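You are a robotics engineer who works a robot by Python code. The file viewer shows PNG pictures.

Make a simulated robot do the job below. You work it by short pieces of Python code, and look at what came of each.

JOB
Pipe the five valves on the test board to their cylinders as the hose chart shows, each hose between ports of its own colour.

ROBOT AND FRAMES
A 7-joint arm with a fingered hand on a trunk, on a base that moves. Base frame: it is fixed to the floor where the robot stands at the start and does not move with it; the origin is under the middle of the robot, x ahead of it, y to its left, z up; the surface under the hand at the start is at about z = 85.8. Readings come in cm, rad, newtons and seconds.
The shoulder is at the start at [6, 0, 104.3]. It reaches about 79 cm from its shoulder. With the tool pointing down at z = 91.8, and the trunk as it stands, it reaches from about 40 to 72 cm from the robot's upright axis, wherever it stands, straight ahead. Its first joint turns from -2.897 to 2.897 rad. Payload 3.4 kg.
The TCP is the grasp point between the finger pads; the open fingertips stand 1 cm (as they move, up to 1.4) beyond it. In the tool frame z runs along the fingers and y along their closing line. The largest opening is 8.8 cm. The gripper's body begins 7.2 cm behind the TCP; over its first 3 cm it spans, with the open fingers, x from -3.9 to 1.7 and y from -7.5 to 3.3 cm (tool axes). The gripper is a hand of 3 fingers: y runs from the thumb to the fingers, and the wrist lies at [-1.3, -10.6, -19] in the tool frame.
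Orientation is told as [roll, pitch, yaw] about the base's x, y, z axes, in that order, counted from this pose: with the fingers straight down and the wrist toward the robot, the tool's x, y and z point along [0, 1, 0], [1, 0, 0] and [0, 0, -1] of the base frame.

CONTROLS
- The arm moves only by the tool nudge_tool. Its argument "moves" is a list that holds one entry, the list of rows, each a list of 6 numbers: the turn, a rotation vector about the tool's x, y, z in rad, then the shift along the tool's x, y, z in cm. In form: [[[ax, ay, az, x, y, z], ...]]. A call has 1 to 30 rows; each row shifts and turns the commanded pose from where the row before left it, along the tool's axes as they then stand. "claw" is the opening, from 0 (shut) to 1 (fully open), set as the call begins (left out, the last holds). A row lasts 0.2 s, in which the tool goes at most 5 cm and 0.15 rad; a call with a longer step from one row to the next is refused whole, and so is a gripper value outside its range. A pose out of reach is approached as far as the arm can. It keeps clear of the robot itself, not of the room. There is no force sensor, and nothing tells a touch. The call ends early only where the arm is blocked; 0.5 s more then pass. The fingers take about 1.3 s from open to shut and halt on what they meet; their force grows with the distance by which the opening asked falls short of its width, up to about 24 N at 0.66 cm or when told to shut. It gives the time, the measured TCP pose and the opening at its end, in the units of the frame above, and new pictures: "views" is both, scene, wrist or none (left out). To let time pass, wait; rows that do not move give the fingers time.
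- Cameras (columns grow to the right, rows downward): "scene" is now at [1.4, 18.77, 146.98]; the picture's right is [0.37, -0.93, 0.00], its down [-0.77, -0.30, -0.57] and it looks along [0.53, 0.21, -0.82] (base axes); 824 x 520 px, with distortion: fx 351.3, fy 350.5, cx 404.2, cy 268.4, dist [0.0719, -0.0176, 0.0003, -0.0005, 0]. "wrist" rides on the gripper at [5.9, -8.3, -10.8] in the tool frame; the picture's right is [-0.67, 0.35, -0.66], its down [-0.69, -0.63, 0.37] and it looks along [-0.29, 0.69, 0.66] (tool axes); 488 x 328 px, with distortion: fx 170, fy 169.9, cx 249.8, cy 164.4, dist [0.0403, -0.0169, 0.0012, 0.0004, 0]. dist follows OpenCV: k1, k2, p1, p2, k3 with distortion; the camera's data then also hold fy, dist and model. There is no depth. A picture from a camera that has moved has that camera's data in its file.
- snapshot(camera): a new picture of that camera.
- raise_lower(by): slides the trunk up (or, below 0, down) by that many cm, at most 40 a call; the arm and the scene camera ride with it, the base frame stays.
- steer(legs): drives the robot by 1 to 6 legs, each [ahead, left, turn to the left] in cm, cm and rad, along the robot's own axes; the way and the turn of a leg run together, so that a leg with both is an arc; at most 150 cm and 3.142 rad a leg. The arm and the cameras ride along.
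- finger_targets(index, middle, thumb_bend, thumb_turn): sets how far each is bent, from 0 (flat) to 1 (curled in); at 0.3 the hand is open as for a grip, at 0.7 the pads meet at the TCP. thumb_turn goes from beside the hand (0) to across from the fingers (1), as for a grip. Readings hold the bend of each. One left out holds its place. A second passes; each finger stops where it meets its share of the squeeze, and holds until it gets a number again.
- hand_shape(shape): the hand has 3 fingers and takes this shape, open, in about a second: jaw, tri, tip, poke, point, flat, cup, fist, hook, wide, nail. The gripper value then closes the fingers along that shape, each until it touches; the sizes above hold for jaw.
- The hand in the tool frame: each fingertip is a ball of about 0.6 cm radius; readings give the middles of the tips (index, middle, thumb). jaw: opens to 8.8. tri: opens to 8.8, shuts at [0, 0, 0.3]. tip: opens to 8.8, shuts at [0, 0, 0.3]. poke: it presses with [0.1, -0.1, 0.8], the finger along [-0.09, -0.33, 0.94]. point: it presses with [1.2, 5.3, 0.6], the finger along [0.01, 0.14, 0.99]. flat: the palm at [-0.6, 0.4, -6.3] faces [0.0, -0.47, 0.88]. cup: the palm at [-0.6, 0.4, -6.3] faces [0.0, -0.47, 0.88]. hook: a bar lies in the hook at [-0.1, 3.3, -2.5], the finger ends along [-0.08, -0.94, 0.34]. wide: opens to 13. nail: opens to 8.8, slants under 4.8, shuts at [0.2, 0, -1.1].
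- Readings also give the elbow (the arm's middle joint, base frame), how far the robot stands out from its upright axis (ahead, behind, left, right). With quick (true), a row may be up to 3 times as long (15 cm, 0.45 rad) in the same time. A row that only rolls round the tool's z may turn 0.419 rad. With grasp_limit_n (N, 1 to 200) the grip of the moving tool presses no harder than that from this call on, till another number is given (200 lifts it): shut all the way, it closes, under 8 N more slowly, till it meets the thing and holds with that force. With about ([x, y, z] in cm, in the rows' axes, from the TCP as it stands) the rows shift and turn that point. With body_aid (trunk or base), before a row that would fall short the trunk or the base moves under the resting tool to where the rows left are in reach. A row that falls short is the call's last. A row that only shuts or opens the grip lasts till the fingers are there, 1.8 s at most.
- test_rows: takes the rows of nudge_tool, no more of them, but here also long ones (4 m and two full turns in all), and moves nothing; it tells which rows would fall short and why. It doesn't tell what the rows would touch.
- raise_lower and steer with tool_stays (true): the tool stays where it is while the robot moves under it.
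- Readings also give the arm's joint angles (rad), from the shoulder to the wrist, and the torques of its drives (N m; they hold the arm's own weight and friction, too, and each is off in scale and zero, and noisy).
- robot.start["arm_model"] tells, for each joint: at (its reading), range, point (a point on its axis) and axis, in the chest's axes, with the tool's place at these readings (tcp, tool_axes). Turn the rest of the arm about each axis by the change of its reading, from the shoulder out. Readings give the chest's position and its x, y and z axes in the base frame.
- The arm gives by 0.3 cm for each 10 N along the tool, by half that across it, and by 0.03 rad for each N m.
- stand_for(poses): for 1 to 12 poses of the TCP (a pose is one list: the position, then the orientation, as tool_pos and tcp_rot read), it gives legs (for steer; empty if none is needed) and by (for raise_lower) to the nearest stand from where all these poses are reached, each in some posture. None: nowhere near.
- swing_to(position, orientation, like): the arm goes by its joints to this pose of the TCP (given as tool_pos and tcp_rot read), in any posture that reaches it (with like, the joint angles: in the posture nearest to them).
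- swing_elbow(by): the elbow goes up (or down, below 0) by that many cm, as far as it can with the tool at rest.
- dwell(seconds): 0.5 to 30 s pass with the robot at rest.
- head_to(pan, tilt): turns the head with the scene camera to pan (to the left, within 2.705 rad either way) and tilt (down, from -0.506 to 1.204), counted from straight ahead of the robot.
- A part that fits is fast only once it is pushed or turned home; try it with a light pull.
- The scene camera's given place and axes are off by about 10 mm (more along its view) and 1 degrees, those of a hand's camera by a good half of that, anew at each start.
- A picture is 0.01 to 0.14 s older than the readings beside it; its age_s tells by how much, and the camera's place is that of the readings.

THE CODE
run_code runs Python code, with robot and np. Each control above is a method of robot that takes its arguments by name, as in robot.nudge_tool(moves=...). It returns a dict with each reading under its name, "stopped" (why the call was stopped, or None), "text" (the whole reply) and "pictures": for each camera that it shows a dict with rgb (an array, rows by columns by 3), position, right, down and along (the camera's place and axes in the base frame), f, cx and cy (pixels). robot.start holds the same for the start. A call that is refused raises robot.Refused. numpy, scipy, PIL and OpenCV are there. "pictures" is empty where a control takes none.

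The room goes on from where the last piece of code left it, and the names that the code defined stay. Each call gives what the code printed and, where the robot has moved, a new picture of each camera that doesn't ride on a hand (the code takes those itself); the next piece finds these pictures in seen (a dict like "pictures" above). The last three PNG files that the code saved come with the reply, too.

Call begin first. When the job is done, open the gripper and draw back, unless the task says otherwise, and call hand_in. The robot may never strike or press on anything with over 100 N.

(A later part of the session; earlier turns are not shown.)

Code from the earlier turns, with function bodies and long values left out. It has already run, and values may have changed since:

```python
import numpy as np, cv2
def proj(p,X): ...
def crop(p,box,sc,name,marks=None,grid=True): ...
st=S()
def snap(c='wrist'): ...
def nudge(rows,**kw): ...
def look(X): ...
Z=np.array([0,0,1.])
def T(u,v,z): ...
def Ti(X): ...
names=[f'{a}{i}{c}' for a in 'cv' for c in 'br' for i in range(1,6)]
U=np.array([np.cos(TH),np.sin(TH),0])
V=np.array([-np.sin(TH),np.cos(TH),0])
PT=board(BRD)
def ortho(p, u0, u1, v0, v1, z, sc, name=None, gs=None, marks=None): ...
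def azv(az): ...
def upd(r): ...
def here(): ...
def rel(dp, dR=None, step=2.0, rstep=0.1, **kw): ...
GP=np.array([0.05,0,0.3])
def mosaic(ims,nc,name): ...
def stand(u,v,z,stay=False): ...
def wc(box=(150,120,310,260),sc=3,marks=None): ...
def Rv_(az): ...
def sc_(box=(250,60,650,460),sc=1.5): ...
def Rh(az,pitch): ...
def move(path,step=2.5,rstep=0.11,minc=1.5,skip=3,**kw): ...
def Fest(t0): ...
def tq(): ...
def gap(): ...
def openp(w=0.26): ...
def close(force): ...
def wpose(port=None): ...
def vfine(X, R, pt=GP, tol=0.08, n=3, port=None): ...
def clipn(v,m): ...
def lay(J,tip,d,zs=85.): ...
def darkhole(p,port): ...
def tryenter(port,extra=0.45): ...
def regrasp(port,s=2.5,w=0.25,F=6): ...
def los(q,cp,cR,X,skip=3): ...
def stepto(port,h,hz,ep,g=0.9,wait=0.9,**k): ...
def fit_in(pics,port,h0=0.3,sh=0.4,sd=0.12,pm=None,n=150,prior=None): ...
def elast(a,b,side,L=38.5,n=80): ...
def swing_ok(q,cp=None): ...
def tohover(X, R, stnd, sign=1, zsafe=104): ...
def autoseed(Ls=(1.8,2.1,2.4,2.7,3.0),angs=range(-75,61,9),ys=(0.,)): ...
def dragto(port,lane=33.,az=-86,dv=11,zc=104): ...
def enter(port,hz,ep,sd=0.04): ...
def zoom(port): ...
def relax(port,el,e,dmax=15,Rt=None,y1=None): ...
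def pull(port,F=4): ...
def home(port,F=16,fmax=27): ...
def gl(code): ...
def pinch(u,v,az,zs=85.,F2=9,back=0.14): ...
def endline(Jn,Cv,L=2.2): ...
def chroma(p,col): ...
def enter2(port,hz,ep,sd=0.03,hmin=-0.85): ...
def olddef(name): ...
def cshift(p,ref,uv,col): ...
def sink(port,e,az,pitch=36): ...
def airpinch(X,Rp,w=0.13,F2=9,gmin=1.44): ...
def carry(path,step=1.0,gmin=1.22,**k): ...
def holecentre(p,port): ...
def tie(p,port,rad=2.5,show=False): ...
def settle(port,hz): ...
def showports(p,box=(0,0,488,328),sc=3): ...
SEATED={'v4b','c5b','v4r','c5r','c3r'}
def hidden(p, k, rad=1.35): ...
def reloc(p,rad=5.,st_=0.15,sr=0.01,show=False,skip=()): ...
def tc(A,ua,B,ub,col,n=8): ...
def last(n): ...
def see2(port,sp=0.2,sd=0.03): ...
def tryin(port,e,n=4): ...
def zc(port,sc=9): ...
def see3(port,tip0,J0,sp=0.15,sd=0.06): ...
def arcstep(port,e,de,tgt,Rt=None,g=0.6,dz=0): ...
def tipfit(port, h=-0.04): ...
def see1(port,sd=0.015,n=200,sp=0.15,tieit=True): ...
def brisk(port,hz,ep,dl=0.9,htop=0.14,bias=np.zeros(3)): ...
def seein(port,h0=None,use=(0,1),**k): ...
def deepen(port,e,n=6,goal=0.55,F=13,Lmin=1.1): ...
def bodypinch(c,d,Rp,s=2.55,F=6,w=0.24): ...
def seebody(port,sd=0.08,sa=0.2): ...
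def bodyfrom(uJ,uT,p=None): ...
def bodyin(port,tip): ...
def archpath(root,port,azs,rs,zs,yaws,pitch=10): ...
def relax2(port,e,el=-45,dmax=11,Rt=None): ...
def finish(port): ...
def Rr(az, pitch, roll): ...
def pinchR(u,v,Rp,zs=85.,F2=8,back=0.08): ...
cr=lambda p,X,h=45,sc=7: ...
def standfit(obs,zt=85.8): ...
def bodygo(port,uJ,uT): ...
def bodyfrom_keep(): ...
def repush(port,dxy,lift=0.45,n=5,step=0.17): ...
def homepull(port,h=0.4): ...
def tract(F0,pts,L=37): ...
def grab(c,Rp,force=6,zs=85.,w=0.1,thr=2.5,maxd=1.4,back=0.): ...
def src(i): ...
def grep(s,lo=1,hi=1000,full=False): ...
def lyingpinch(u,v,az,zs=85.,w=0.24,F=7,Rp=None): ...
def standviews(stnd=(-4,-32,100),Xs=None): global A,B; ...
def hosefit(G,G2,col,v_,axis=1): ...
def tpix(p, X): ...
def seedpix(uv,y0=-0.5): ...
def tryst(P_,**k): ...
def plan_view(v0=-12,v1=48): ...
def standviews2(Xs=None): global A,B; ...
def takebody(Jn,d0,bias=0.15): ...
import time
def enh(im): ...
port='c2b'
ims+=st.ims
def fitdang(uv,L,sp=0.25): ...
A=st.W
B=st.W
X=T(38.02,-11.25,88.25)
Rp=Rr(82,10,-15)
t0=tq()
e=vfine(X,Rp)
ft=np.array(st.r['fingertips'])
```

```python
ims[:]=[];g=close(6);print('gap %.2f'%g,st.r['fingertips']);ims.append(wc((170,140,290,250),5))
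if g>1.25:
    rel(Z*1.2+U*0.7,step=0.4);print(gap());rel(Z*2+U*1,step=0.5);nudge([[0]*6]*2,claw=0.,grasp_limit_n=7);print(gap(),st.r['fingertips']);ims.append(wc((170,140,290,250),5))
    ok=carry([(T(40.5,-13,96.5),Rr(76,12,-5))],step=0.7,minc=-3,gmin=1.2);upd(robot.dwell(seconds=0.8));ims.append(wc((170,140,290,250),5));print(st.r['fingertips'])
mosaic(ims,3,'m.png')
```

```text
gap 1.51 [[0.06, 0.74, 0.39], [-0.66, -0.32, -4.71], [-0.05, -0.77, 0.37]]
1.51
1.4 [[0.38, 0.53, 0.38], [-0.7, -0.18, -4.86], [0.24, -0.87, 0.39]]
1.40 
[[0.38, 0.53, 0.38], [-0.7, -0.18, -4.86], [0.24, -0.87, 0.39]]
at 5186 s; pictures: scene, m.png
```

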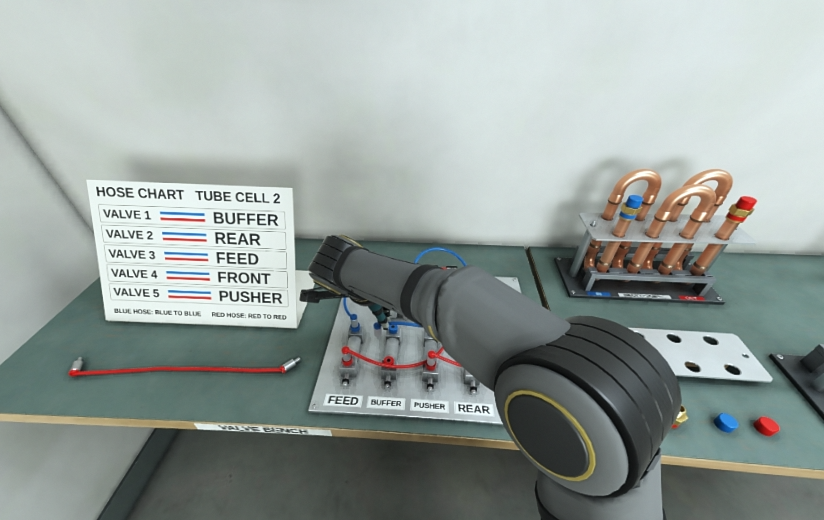

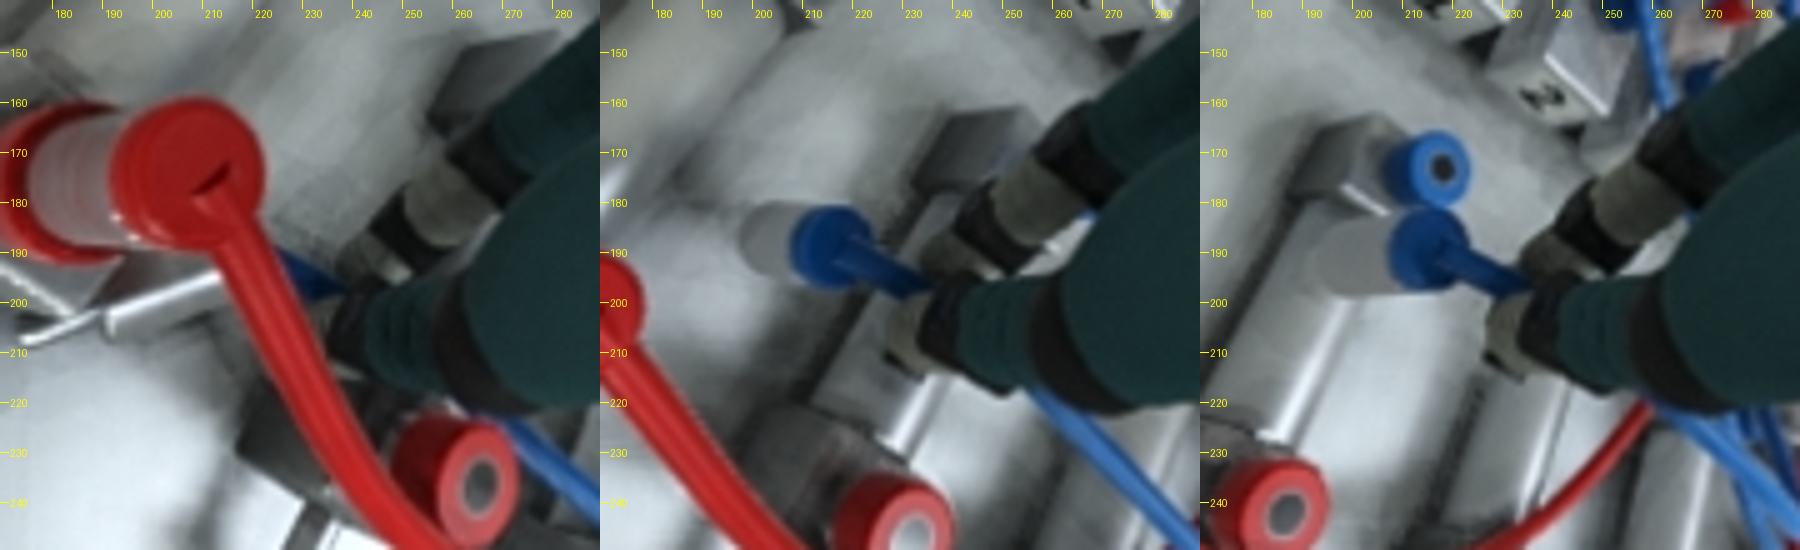

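```python
ims[:]=[];az=66
ok=carry([(PT[port]-azv(az)*2.5+Z*8.0,Rh(az,14))],step=0.8,minc=-1,gmin=1.15);stand(1,-32,105,stay=True);look(T(50,-12,102))
ok=carry([(PT[port]-azv(az)*2.5+Z*7.2,Rh(az,14))],step=0.8,minc=-1,gmin=1.15);upd(robot.dwell(seconds=0.8));ims.append(wc((100,90,400,328),2.0))
st.tb.pop(port,None);st.held=True;st.Lp=None;wpose(port);c,s=holecentre(st.W,port);print(c,s,list(st.W.get('m',[])),st.r['fingertips'],st.q.round(2));st.tb[port]=c;wpose(port);ims.append(crop(st.W,(160,160,250,230),7,None))
seedpix((216,188),-0.5);hz,ep=see1(port,sd=0.03,sp=0.3);ims+=st.ims
mosaic(ims,3,'m.png')
```

```text
1.40 
base [  0.551 -32.429  -0.006]
1.40 
[-0.341 -0.125] 0.1734849512577057 ['c2r', 'v1r'] [[0.38, 0.53, 0.38], [-0.7, -0.18, -4.86], [0.24, -0.87, 0.39]] [-0.36  0.21  0.37  1.92 -0.87  1.11  1.5 ]
seed [ 2.2  -0.5   0.84]
h 2.06 plane err [-0.18 -1.76] d [-0.02  0.01] sc 5.8 top [ 2.02 -0.5   0.78] yfree -0.38
at 5198 s; pictures: scene, m.png
```

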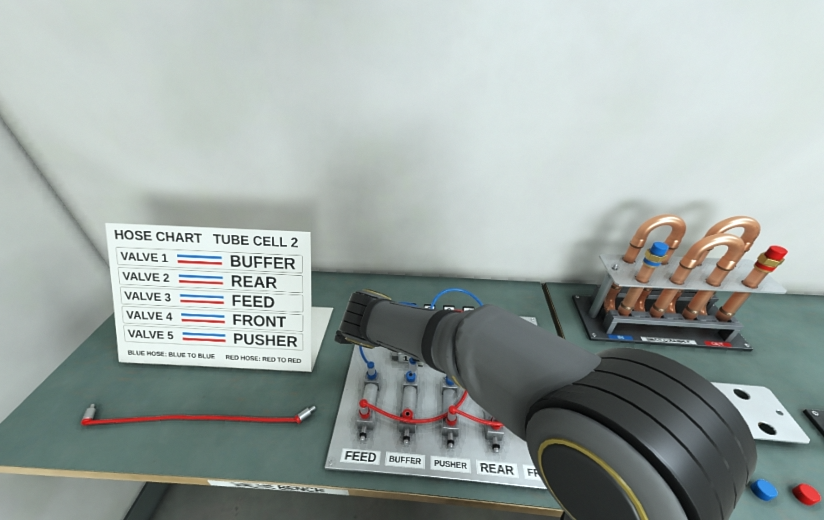

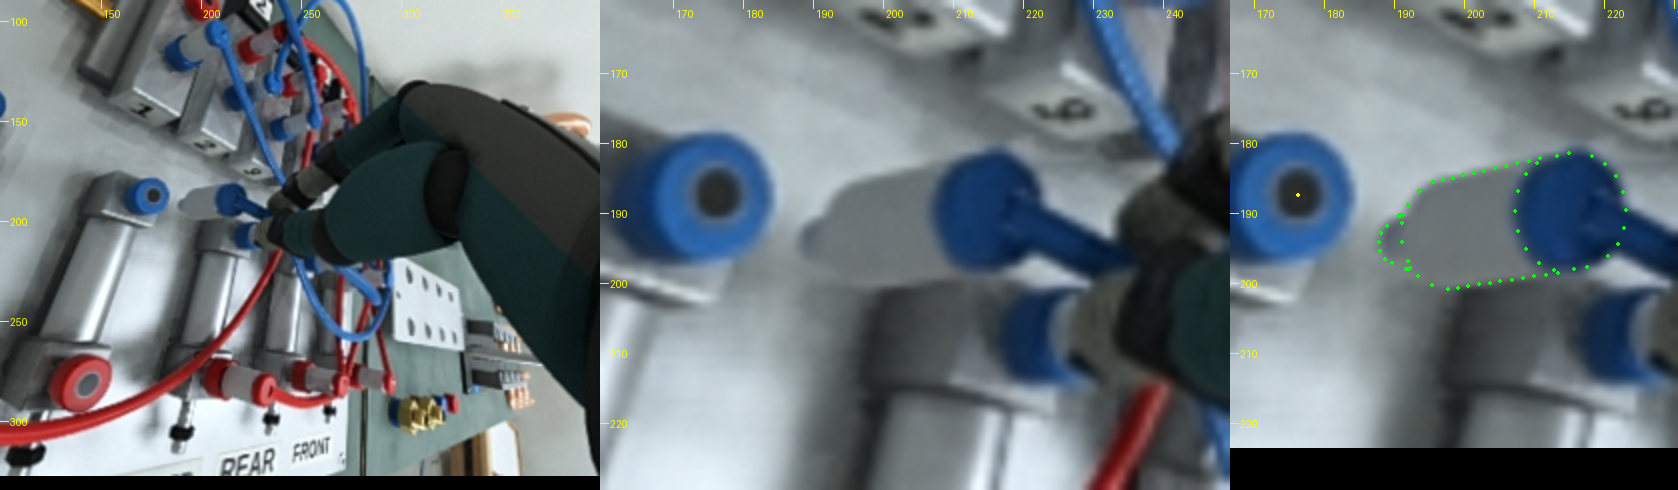

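```python
ims[:]=[];st.y0=-0.42;hz,ep=see1(port,sd=0.03)
hz,ep=stepto(port,1.8,hz,ep,g=1.0,wait=1.0,sd=0.03);hz,ep=stepto(port,1.0,hz,ep,g=1.0,wait=1.0,sd=0.03)
hz,sh=enter2(port,hz,ep,hmin=-0.9);ims0=list(ims);e=settle(port,hz);mosaic(ims0+[zc(port,7.5)]+st.ims+[sc_((385,345,435,395),8)],5,'m.png');st.held=False;seein(port,0.15,sh=0.2,sd=0.06);st.held=True
ft=np.array(st.r['fingertips']);print(np.linalg.norm(st.top-(ft[0]+ft[2])/2),ft.tolist())
```

```text
h 1.88 plane err [-0.2  -1.75] d [-0.02  0.  ] sc 5.9 top [ 2.01 -0.42  0.97] yfree -0.45
h 1.83 plane err [ 0.06 -0.02] d [-0.02  0.01] sc 5.7 top [ 2.   -0.42  0.93] yfree -0.38
h 0.99 plane err [-0.06  0.16] d [-0.02  0.02] sc 5.8 top [ 2.   -0.42  0.95] yfree -0.40
h 0.84 plane err [ 0.02 -0.06] d [-0.02  0.01] sc 5.9 top [ 2.   -0.42  0.93] yfree -0.37
h 0.54 plane err [0.02 0.  ] d [-0.01 -0.  ] sc 5.7 top [ 2.   -0.42  0.94] yfree -0.39
(0.55, [0.0, 0.01], [0.0, 0.0])
(0.43, [0.0, -0.11], [0.0, 0.0])
(0.28, [0.03, -0.02], [-0.0, -0.0])
(0.06, [-0.02, 0.02], [-0.0, -0.0])
(-0.07, [0.03, -0.01], [0.0, -0.0])
(-0.23, [-0.06, 0.07], [0.3, -0.1])
(-0.37, [0.03, -0.02], [0.9, -0.3])
dark 0.00
depth 0.25 top off [ 0.16 -0.06] tool top [ 1.99 -0.43  0.53] pinch-J [-0.35 -1.85  0.69] gap 1.40 sc 260 dark 0.00
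y0 -0.42
depth 0.23 top off [ 0.14 -0.05] tool top [ 1.99 -0.46  0.5 ] pinch-J [-0.33 -1.87  0.66] gap 1.40 sc 257 dark 0.00
1.711137419006076 [[0.38, 0.53, 0.38], [-0.7, -0.18, -4.86], [0.24, -0.87, 0.39]]
at 5222 s; pictures: scene, m.png
```

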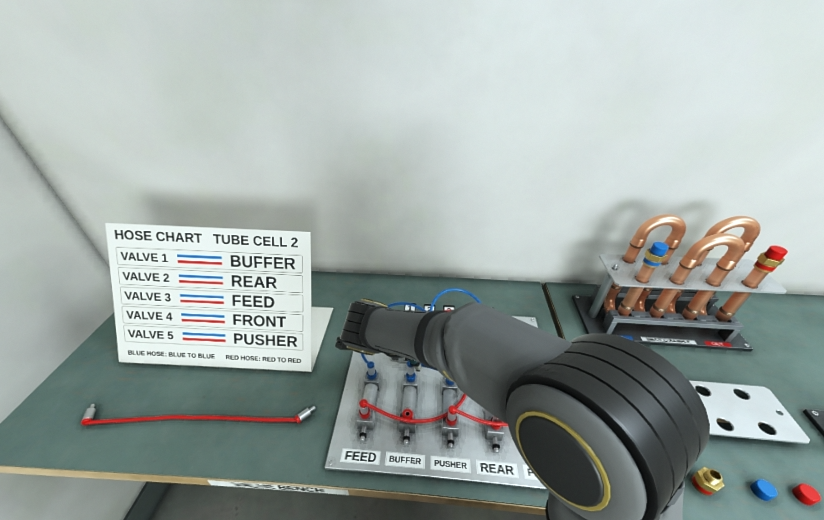

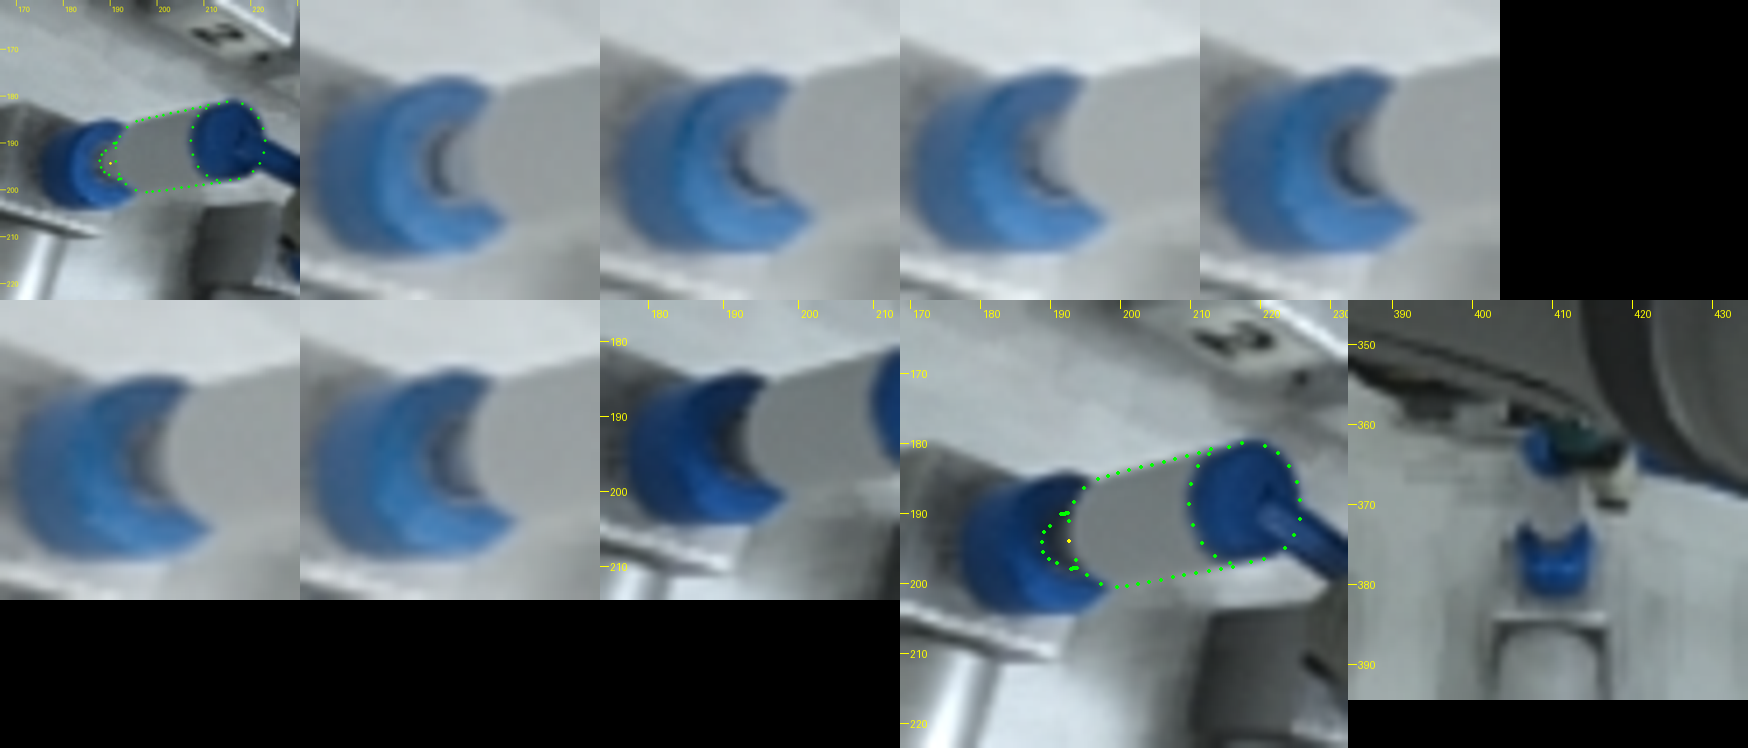

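```python
ims[:]=[];st.Lp=1.74;st.t0=tq();e=seein(port,0.25,sh=0.08,sd=0.06);e,ok=relax2(port,e,-34,dmax=10);print(ok,st.r['fingertips'],Ti(Fest(st.t0)).round(1))
st.held=False;seein(port,st.h,sh=0.25,sd=0.1);ims+=st.ims;st.held=True;ims.append(wc((170,140,290,250),3.7))
mosaic(ims,4,'m.png')
```

```text
depth 0.25 top off [ 0.16 -0.06] tool top [ 1.99 -0.43  0.52] pinch-J [-0.35 -1.85  0.68] gap 1.40 sc 261 dark 0.00
depth 0.30 top off [ 0.05 -0.12] tool top [ 1.95 -0.41  0.24] pinch-J [-0.38 -1.86  0.4 ] gap 1.40 sc 268 dark 0.00
depth 0.32 top off [ 0.05 -0.03] tool top [ 1.88 -0.45 -0.  ] pinch-J [-0.35 -1.87  0.15] gap 1.50 sc 264 dark 0.00
weak tie 4.3 depth 0.38 top off [-0.07 -0.02] tool top [ 1.8  -0.5  -0.25] pinch-J [-0.29 -1.87 -0.12] gap 1.50 sc 261 dark 0.00
weak tie 4.3 depth 0.38 top off [-0.09  0.03] tool top [ 1.63 -0.55 -0.55] pinch-J [-0.2  -1.81 -0.45] gap 1.55 sc 266 dark 0.00
weak tie 4.2 depth 0.39 top off [-0.12 -0.02] tool top [ 1.46 -0.59 -0.76] pinch-J [-0.12 -1.71 -0.7 ] gap 1.36 sc 258 dark 0.00
weak tie 4.0 depth 0.46 top off [-0.11  0.03] tool top [ 1.25 -0.58 -0.93] pinch-J [-0.07 -1.56 -0.91] gap 1.38 sc 246 dark 0.00
True [[0.4, 0.28, 0.41], [-0.7, -0.18, -4.86], [0.33, -1.1, 0.54]] [-1.2 -0.3  4.9]
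weak tie 3.9 depth 0.51 top off [-0.1  -0.03] tool top [ 1.21 -0.53 -0.86] pinch-J [-0.09 -1.5  -0.85] gap 1.38 sc 245 dark 0.00
at 5226 s; pictures: scene, m.png
```

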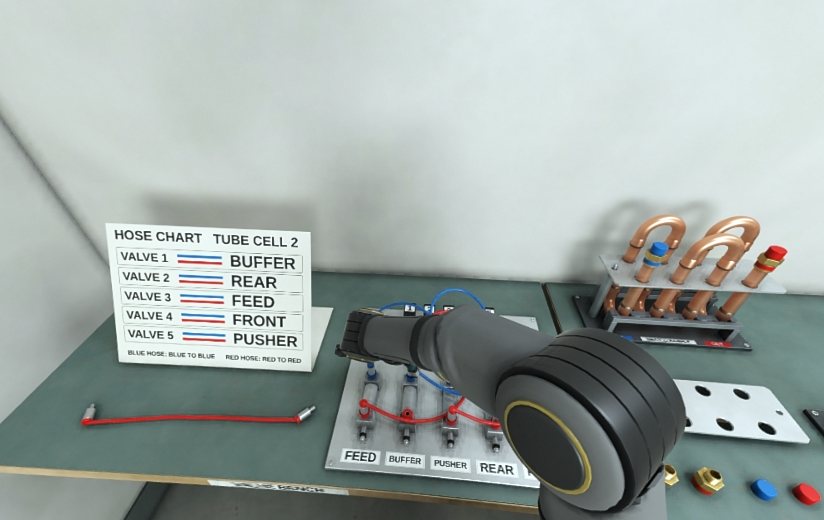

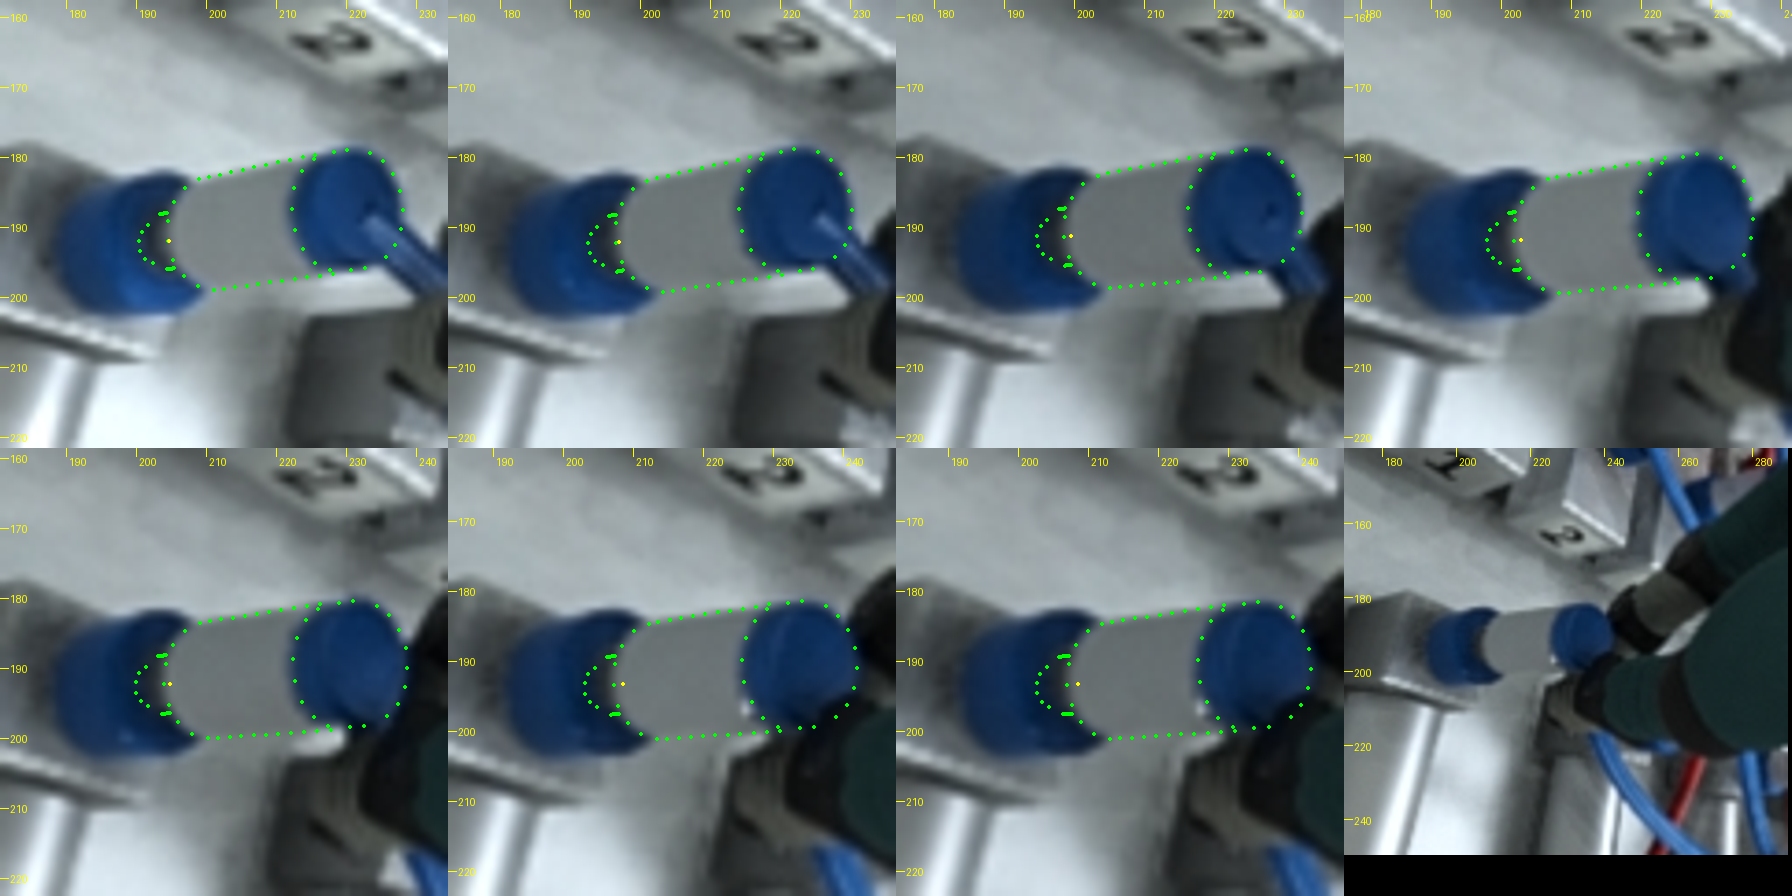

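```python
ims[:]=[];st.held=False;st.Lp=None
for k in range(3):
    rel(-clipn(e,0.15)*0.6-Z*0.12,step=0.1);f=Fest(st.t0);print(Ti(f).round(1),end=' ');e=seein(port,st.h+0.03,sh=0.2,sd=0.06);ims+=st.ims
    if st.h>0.55 or f[2]>8.5 or gap()<1.15: break
mosaic(ims,3,'a.png')
def finish2(port,F=22):
    ims[:]=[];st.held=False;st.Lp=None;rel(Z*0.1,step=0.1)
    if not regrasp(port): mosaic(ims,4,'m.png');return False
    home(port,F=F,fmax=30);ok=pull(port)
    if ok: SEATED.add(port);rel(Z*7,step=1.5);wpose()
    mosaic(ims,4,'m.png');print(port,ok,len(SEATED));return ok
if st.h>0.47: finish2(port)
```

```text
[-1.  -0.2  4.6] weak tie 4.4 depth 0.44 top off [-0.04  0.06] tool top [ 1.25 -0.64 -1.04] pinch-J [-0.02 -1.61 -1.02] gap 1.38 sc 242 dark 0.00
[-1.1  0.2  4.5] weak tie 3.8 depth 0.53 top off [-0.07  0.03] tool top [ 1.27 -0.73 -1.1 ] pinch-J [ 0.04 -1.68 -1.07] gap 1.38 sc 237 dark 0.00
[-0.8 -0.2  4.5] weak tie 4.0 depth 0.52 top off [-0.01  0.02] tool top [ 1.25 -0.7  -1.19] pinch-J [ 0.02 -1.68 -1.16] gap 1.38 sc 235 dark 0.00
weak tie 4.0 depth 0.58 top off [ 0.08 -0.09] tool top [ 1.2  -0.64 -1.22] pinch-J [-0.02 -1.61 -1.21] gap 3.55 sc 261 dark 0.09
weak tie 4.2 weak tie 4.2 err [-0.01  0.08  0.02]
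gap 2.16 [[0.02, 0.95, 0.3], [-0.78, -0.2, -4.83], [0.01, -1.21, 0.26]]
weak tie 4.3 weak tie 4.2 weak tie 4.3 weak tie 4.3 weak tie 4.3 weak tie 4.3 weak tie 4.1 weak tie 3.9 weak tie 3.7 weak tie 3.6 [(0.04, 5), (0.08, 8), (0.12, 10), (0.26, 16), (0.3, 19), (0.51, 20), (0.74, 17), (0.9, 19), (0.96, 22)] [[0.07, 0.82, 0.23], [-0.69, -0.18, -4.86], [-0.41, -1.02, 0.05]]
weak tie 3.0 weak tie 3.7 weak tie 3.9 pull [-3.8, -5.6, -5.4] gap 2.26
weak tie 4.0 depth 1.24 top off [-0.06 -0.  ] tool top [ 0.34 -0.    1.24] pinch-J [-0.02 -0.06  0.98] gap 3.47 sc 243 dark 0.00
c2b True 18
at 5257 s; pictures: scene, a.png, m.png
```

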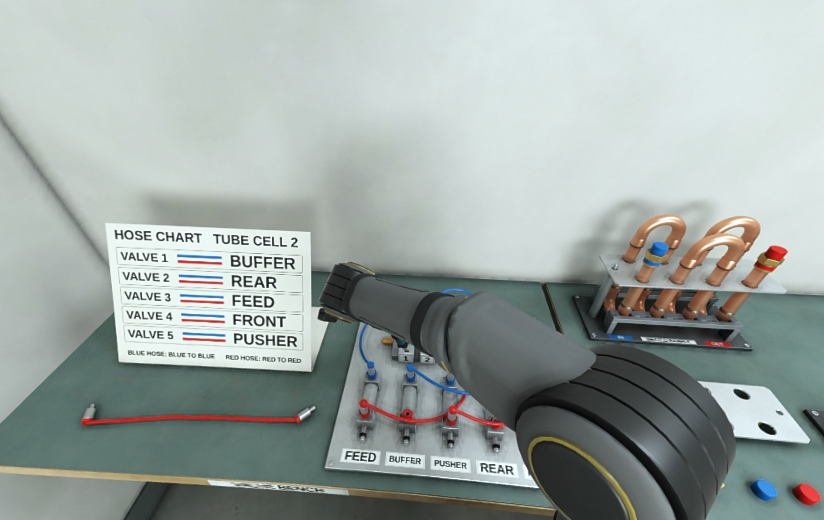

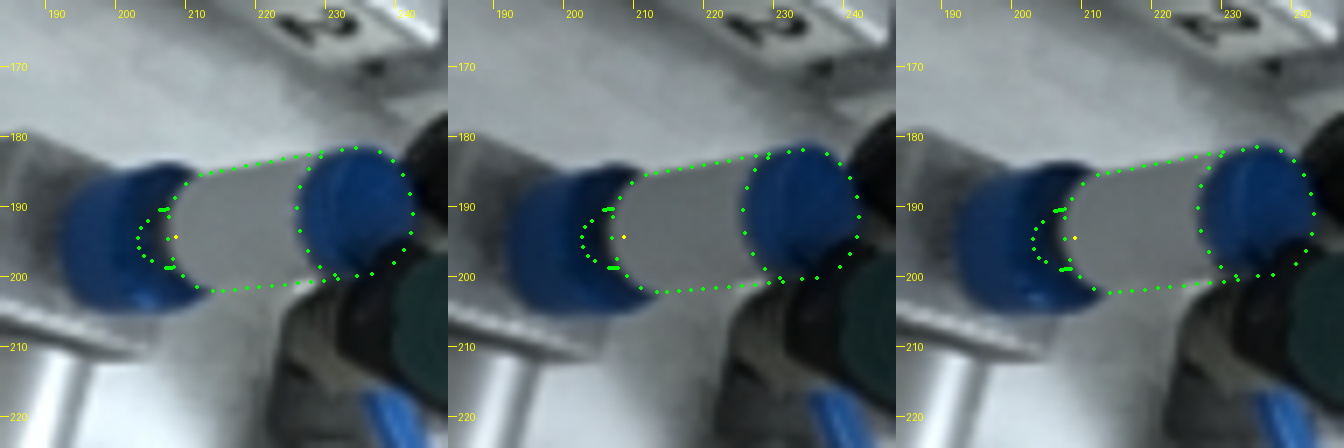

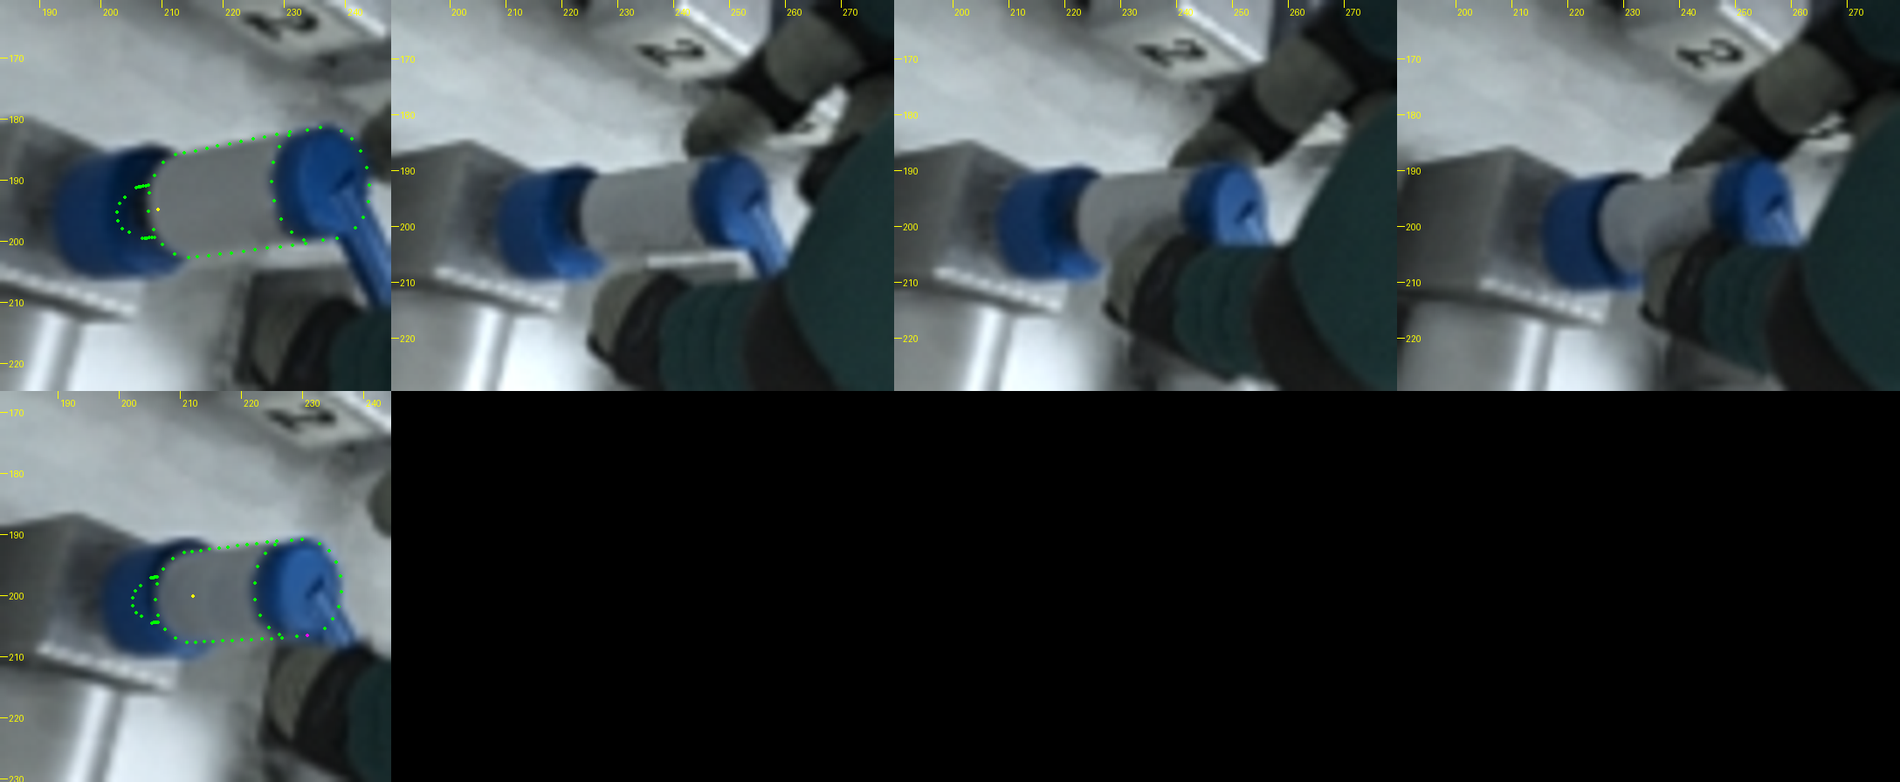

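```python
move([(st.p+Z*4,st.R),(T(46,-12,108),Rv_(92))],minc=0.5);stand(-5,-31,101,stay=True);upd(robot.dwell(seconds=0.5));wpose();ortho(st.W,30,70,-34,8,92,22,None,gs=4,marks=np.array([PT[k] for k in names])).save('a.png')
Rq=Rv_(92);move([(T(41,0,101),Rq),(T(39.5,3,93.5),Rq)],minc=-1);upd(robot.dwell(seconds=0.5));wpose();B=st.W;b=ortho(B,30,42,2,16,85.6,55)
move([(T(35,7.5,90.5),Rq)],minc=-1);upd(robot.dwell(seconds=0.5));wpose();A=st.W;a=ortho(A,30,42,2,16,85.6,55)
mosaic([a,b],2,'m.png');print(list(A.get('m',[])),list(B.get('m',[])),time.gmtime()[3:5])
```

```text
base [ -4.807 -30.49    0.002]
[] [] (8, 18)
at 5268 s; pictures: scene, a.png, m.png
```

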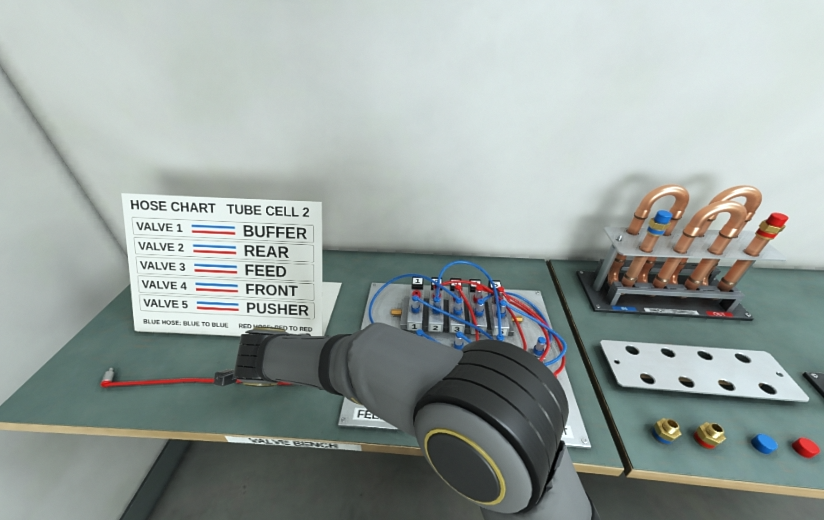

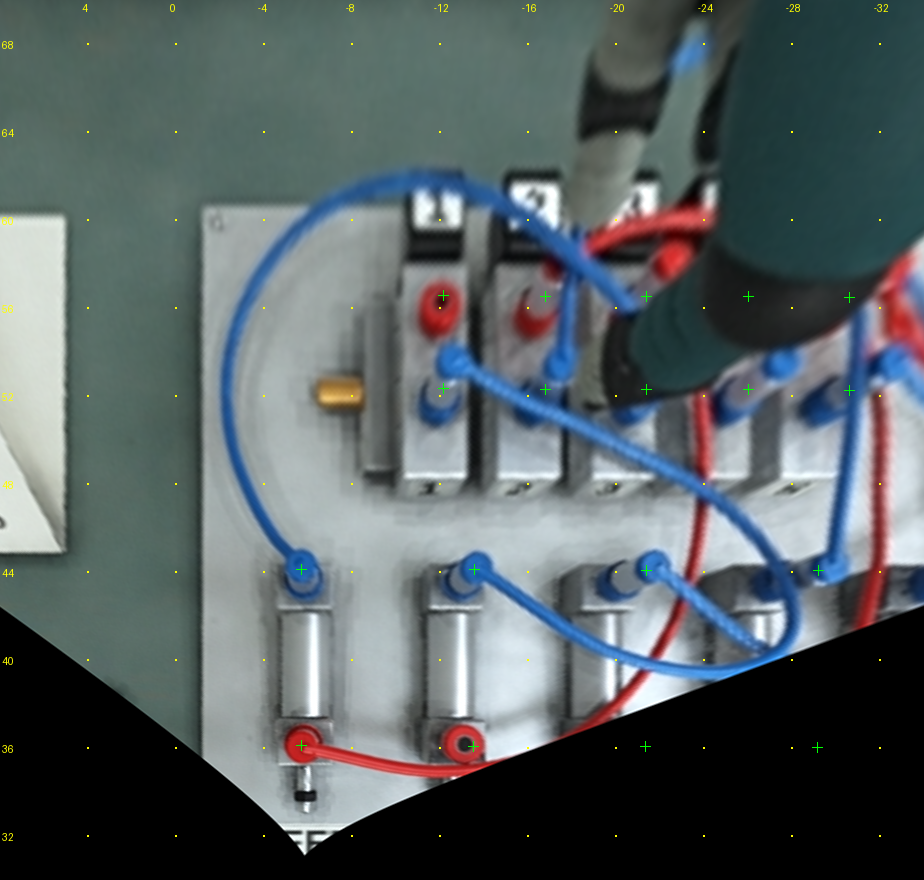

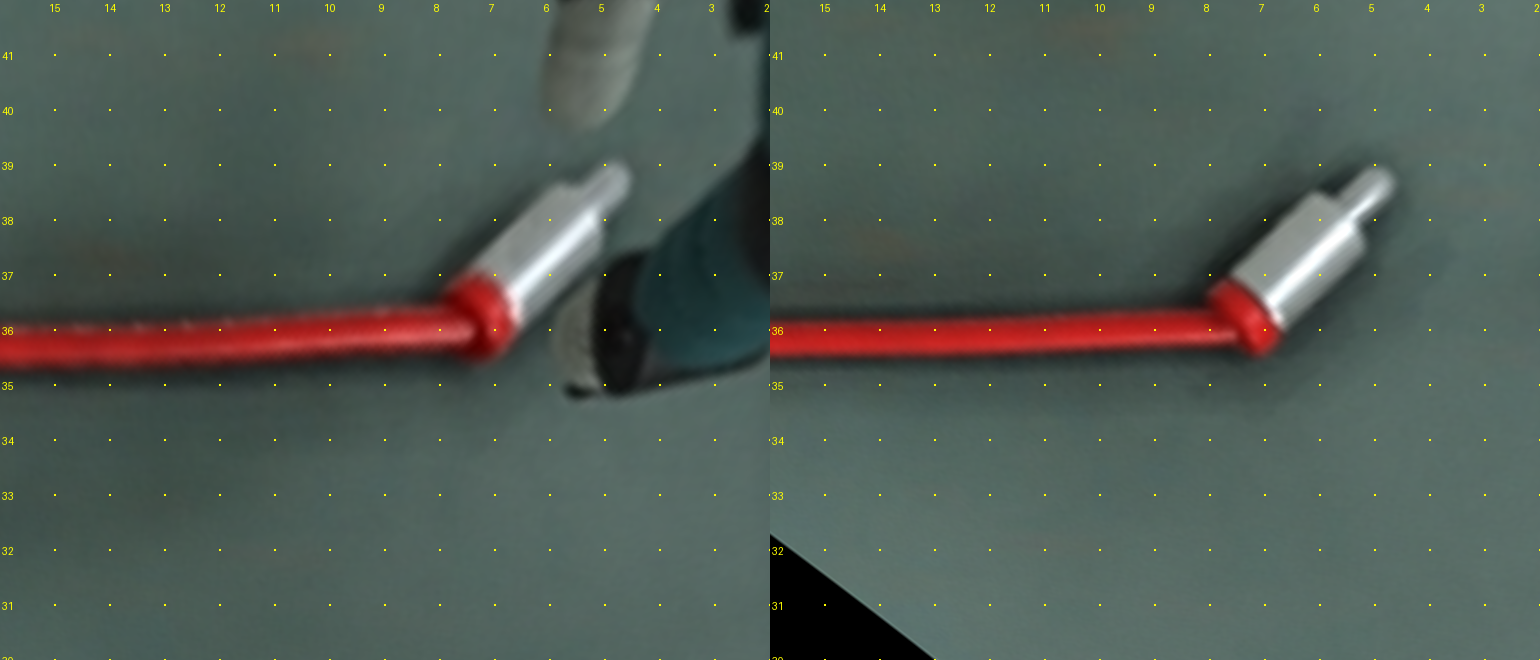

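```python
ok=pinch(35.97,9.6,96,zs=85,back=0.02,F2=7);print(ok,st.r['fingertips'])
if ok:
    look(T(40,5,88))
    ok=carry([(T(37.5,8,92),Rv_(96)),(T(40.5,2,94.5),Rv_(96)),(T(40.8,-7.5,95.5),Rv_(94)),(T(40.8,-7.9,92.6),Rv_(92))],step=0.9,minc=-1,gmin=1.25);upd(robot.dwell(seconds=0.8))
    ims.append(plan_view());wpose();ims.append(crop(st.W,(170,140,310,260),4,None));print(Ti(st.tp+st.tR@GP),st.r['fingertips']);Xp=proj(snap('scene'),T(40.7,-9,90)).round();ims.append(sc_((int(Xp[0])-70,int(Xp[1])-60,int(Xp[0])+70,int(Xp[1])+60),4))
    mosaic(ims[:3],3,'a.png');mosaic(ims[3:],3,'m.png');print(st.q.round(2))
```

```text
touch at z 85.71 F 5.0
err [ 0.1   0.01 -0.11] open 2.13
gap 1.43 [[0.02, 0.8, 0.5], [-0.66, -0.32, -4.54], [0.03, -0.63, 0.38]]
1.4300000000000002 1.37 1.37
True [[0.12, 0.64, 0.43], [-0.74, -0.2, -4.89], [0.0, -0.73, 0.44]]
1.37 1.37 1.37 1.37 
[40.937 -7.977 92.173] [[0.12, 0.64, 0.43], [-0.74, -0.2, -4.89], [0.0, -0.73, 0.44]]
[-0.41  0.2   0.23  1.97 -0.78  0.56  1.18]
at 5295 s; pictures: scene, a.png, m.png
```

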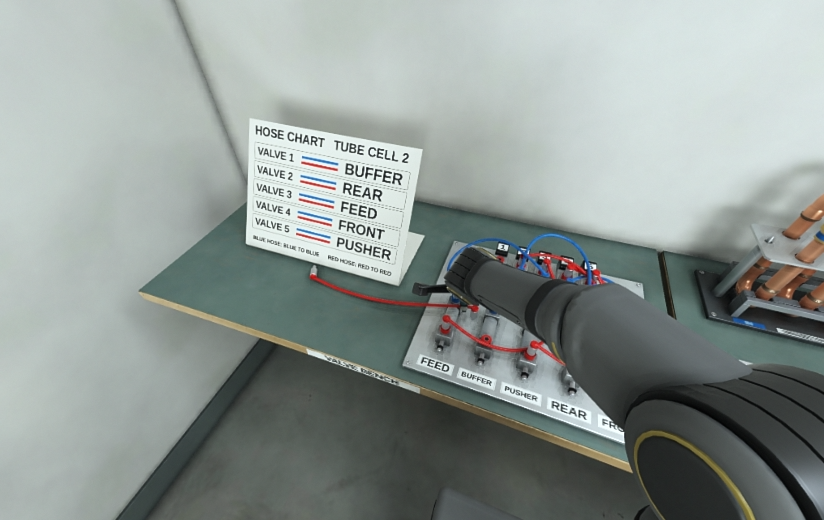

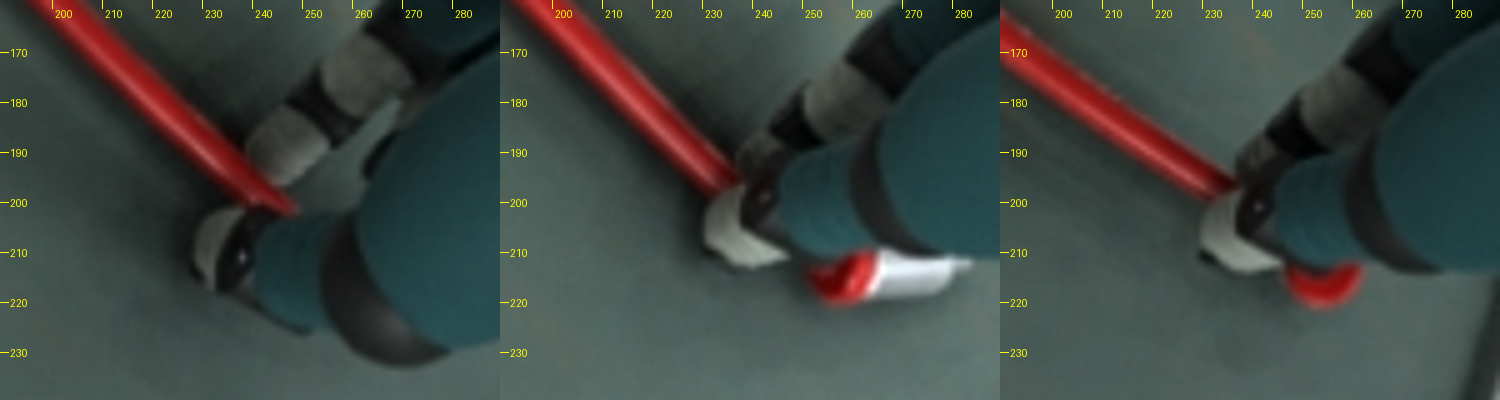

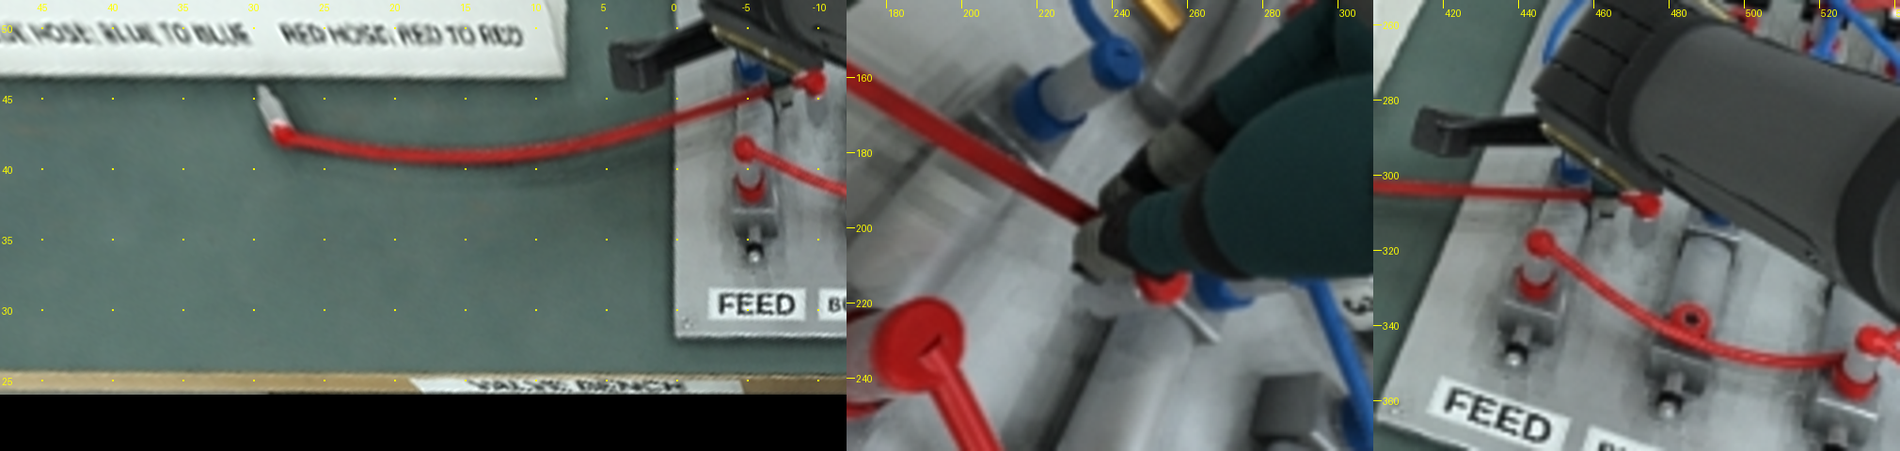

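```python
ims[:]=[]
PL=[(T(40.8,-7.5,96),Rv_(92)),(T(40.8,-5.5,101),Rv_(92)),(T(40.3,0,109),Rr(92,0,3)),(T(39.5,7,116),Rr(92,0,5)),(T(38,13,122),Rr(92,0,6)),(T(37,16,129),Rr(92,0,8))]
ok=carry(PL[:3],step=0.8,minc=-1,gmin=1.2);ims.append(plan_view())
if ok:
    stand(-7,-10,111,stay=True);print(Ti(st.p),gap());look(T(37,16,95))
    ok=carry(PL[3:],step=0.8,minc=0,gmin=1.2);upd(robot.dwell(seconds=1));ims.append(plan_view())
    ok=ok and carry([(T(36,22,128.5),Rr(92,0,6))],step=0.6,minc=0,gmin=1.2);upd(robot.dwell(seconds=1.5))
    ok=ok and carry([(T(36,22,125.5),Rr(92,0,6))],step=0.6,minc=0,gmin=1.2);upd(robot.dwell(seconds=0.6));ims.append(plan_view());here();ims.append(ortho(st.wp,24,52,-12,48,85.6,15,None,gs=5))
mosaic(ims,2,'m.png');print(st.q.round(2),st.r['fingertips'])
```

```text
1.37 1.37 1.37 
base [-7.404 -9.939  0.003]
[ 39.994   0.03  109.02 ] 1.37
1.19 GRIP WEAK at [ 39.6   6.8 116. ]
[-0.25 -0.08  0.23  1.86 -0.43  0.73  0.68] [[0.12, 0.64, 0.43], [-0.74, -0.2, -4.89], [-0.01, -0.55, 0.4]]
at 5319 s; pictures: scene, m.png
```

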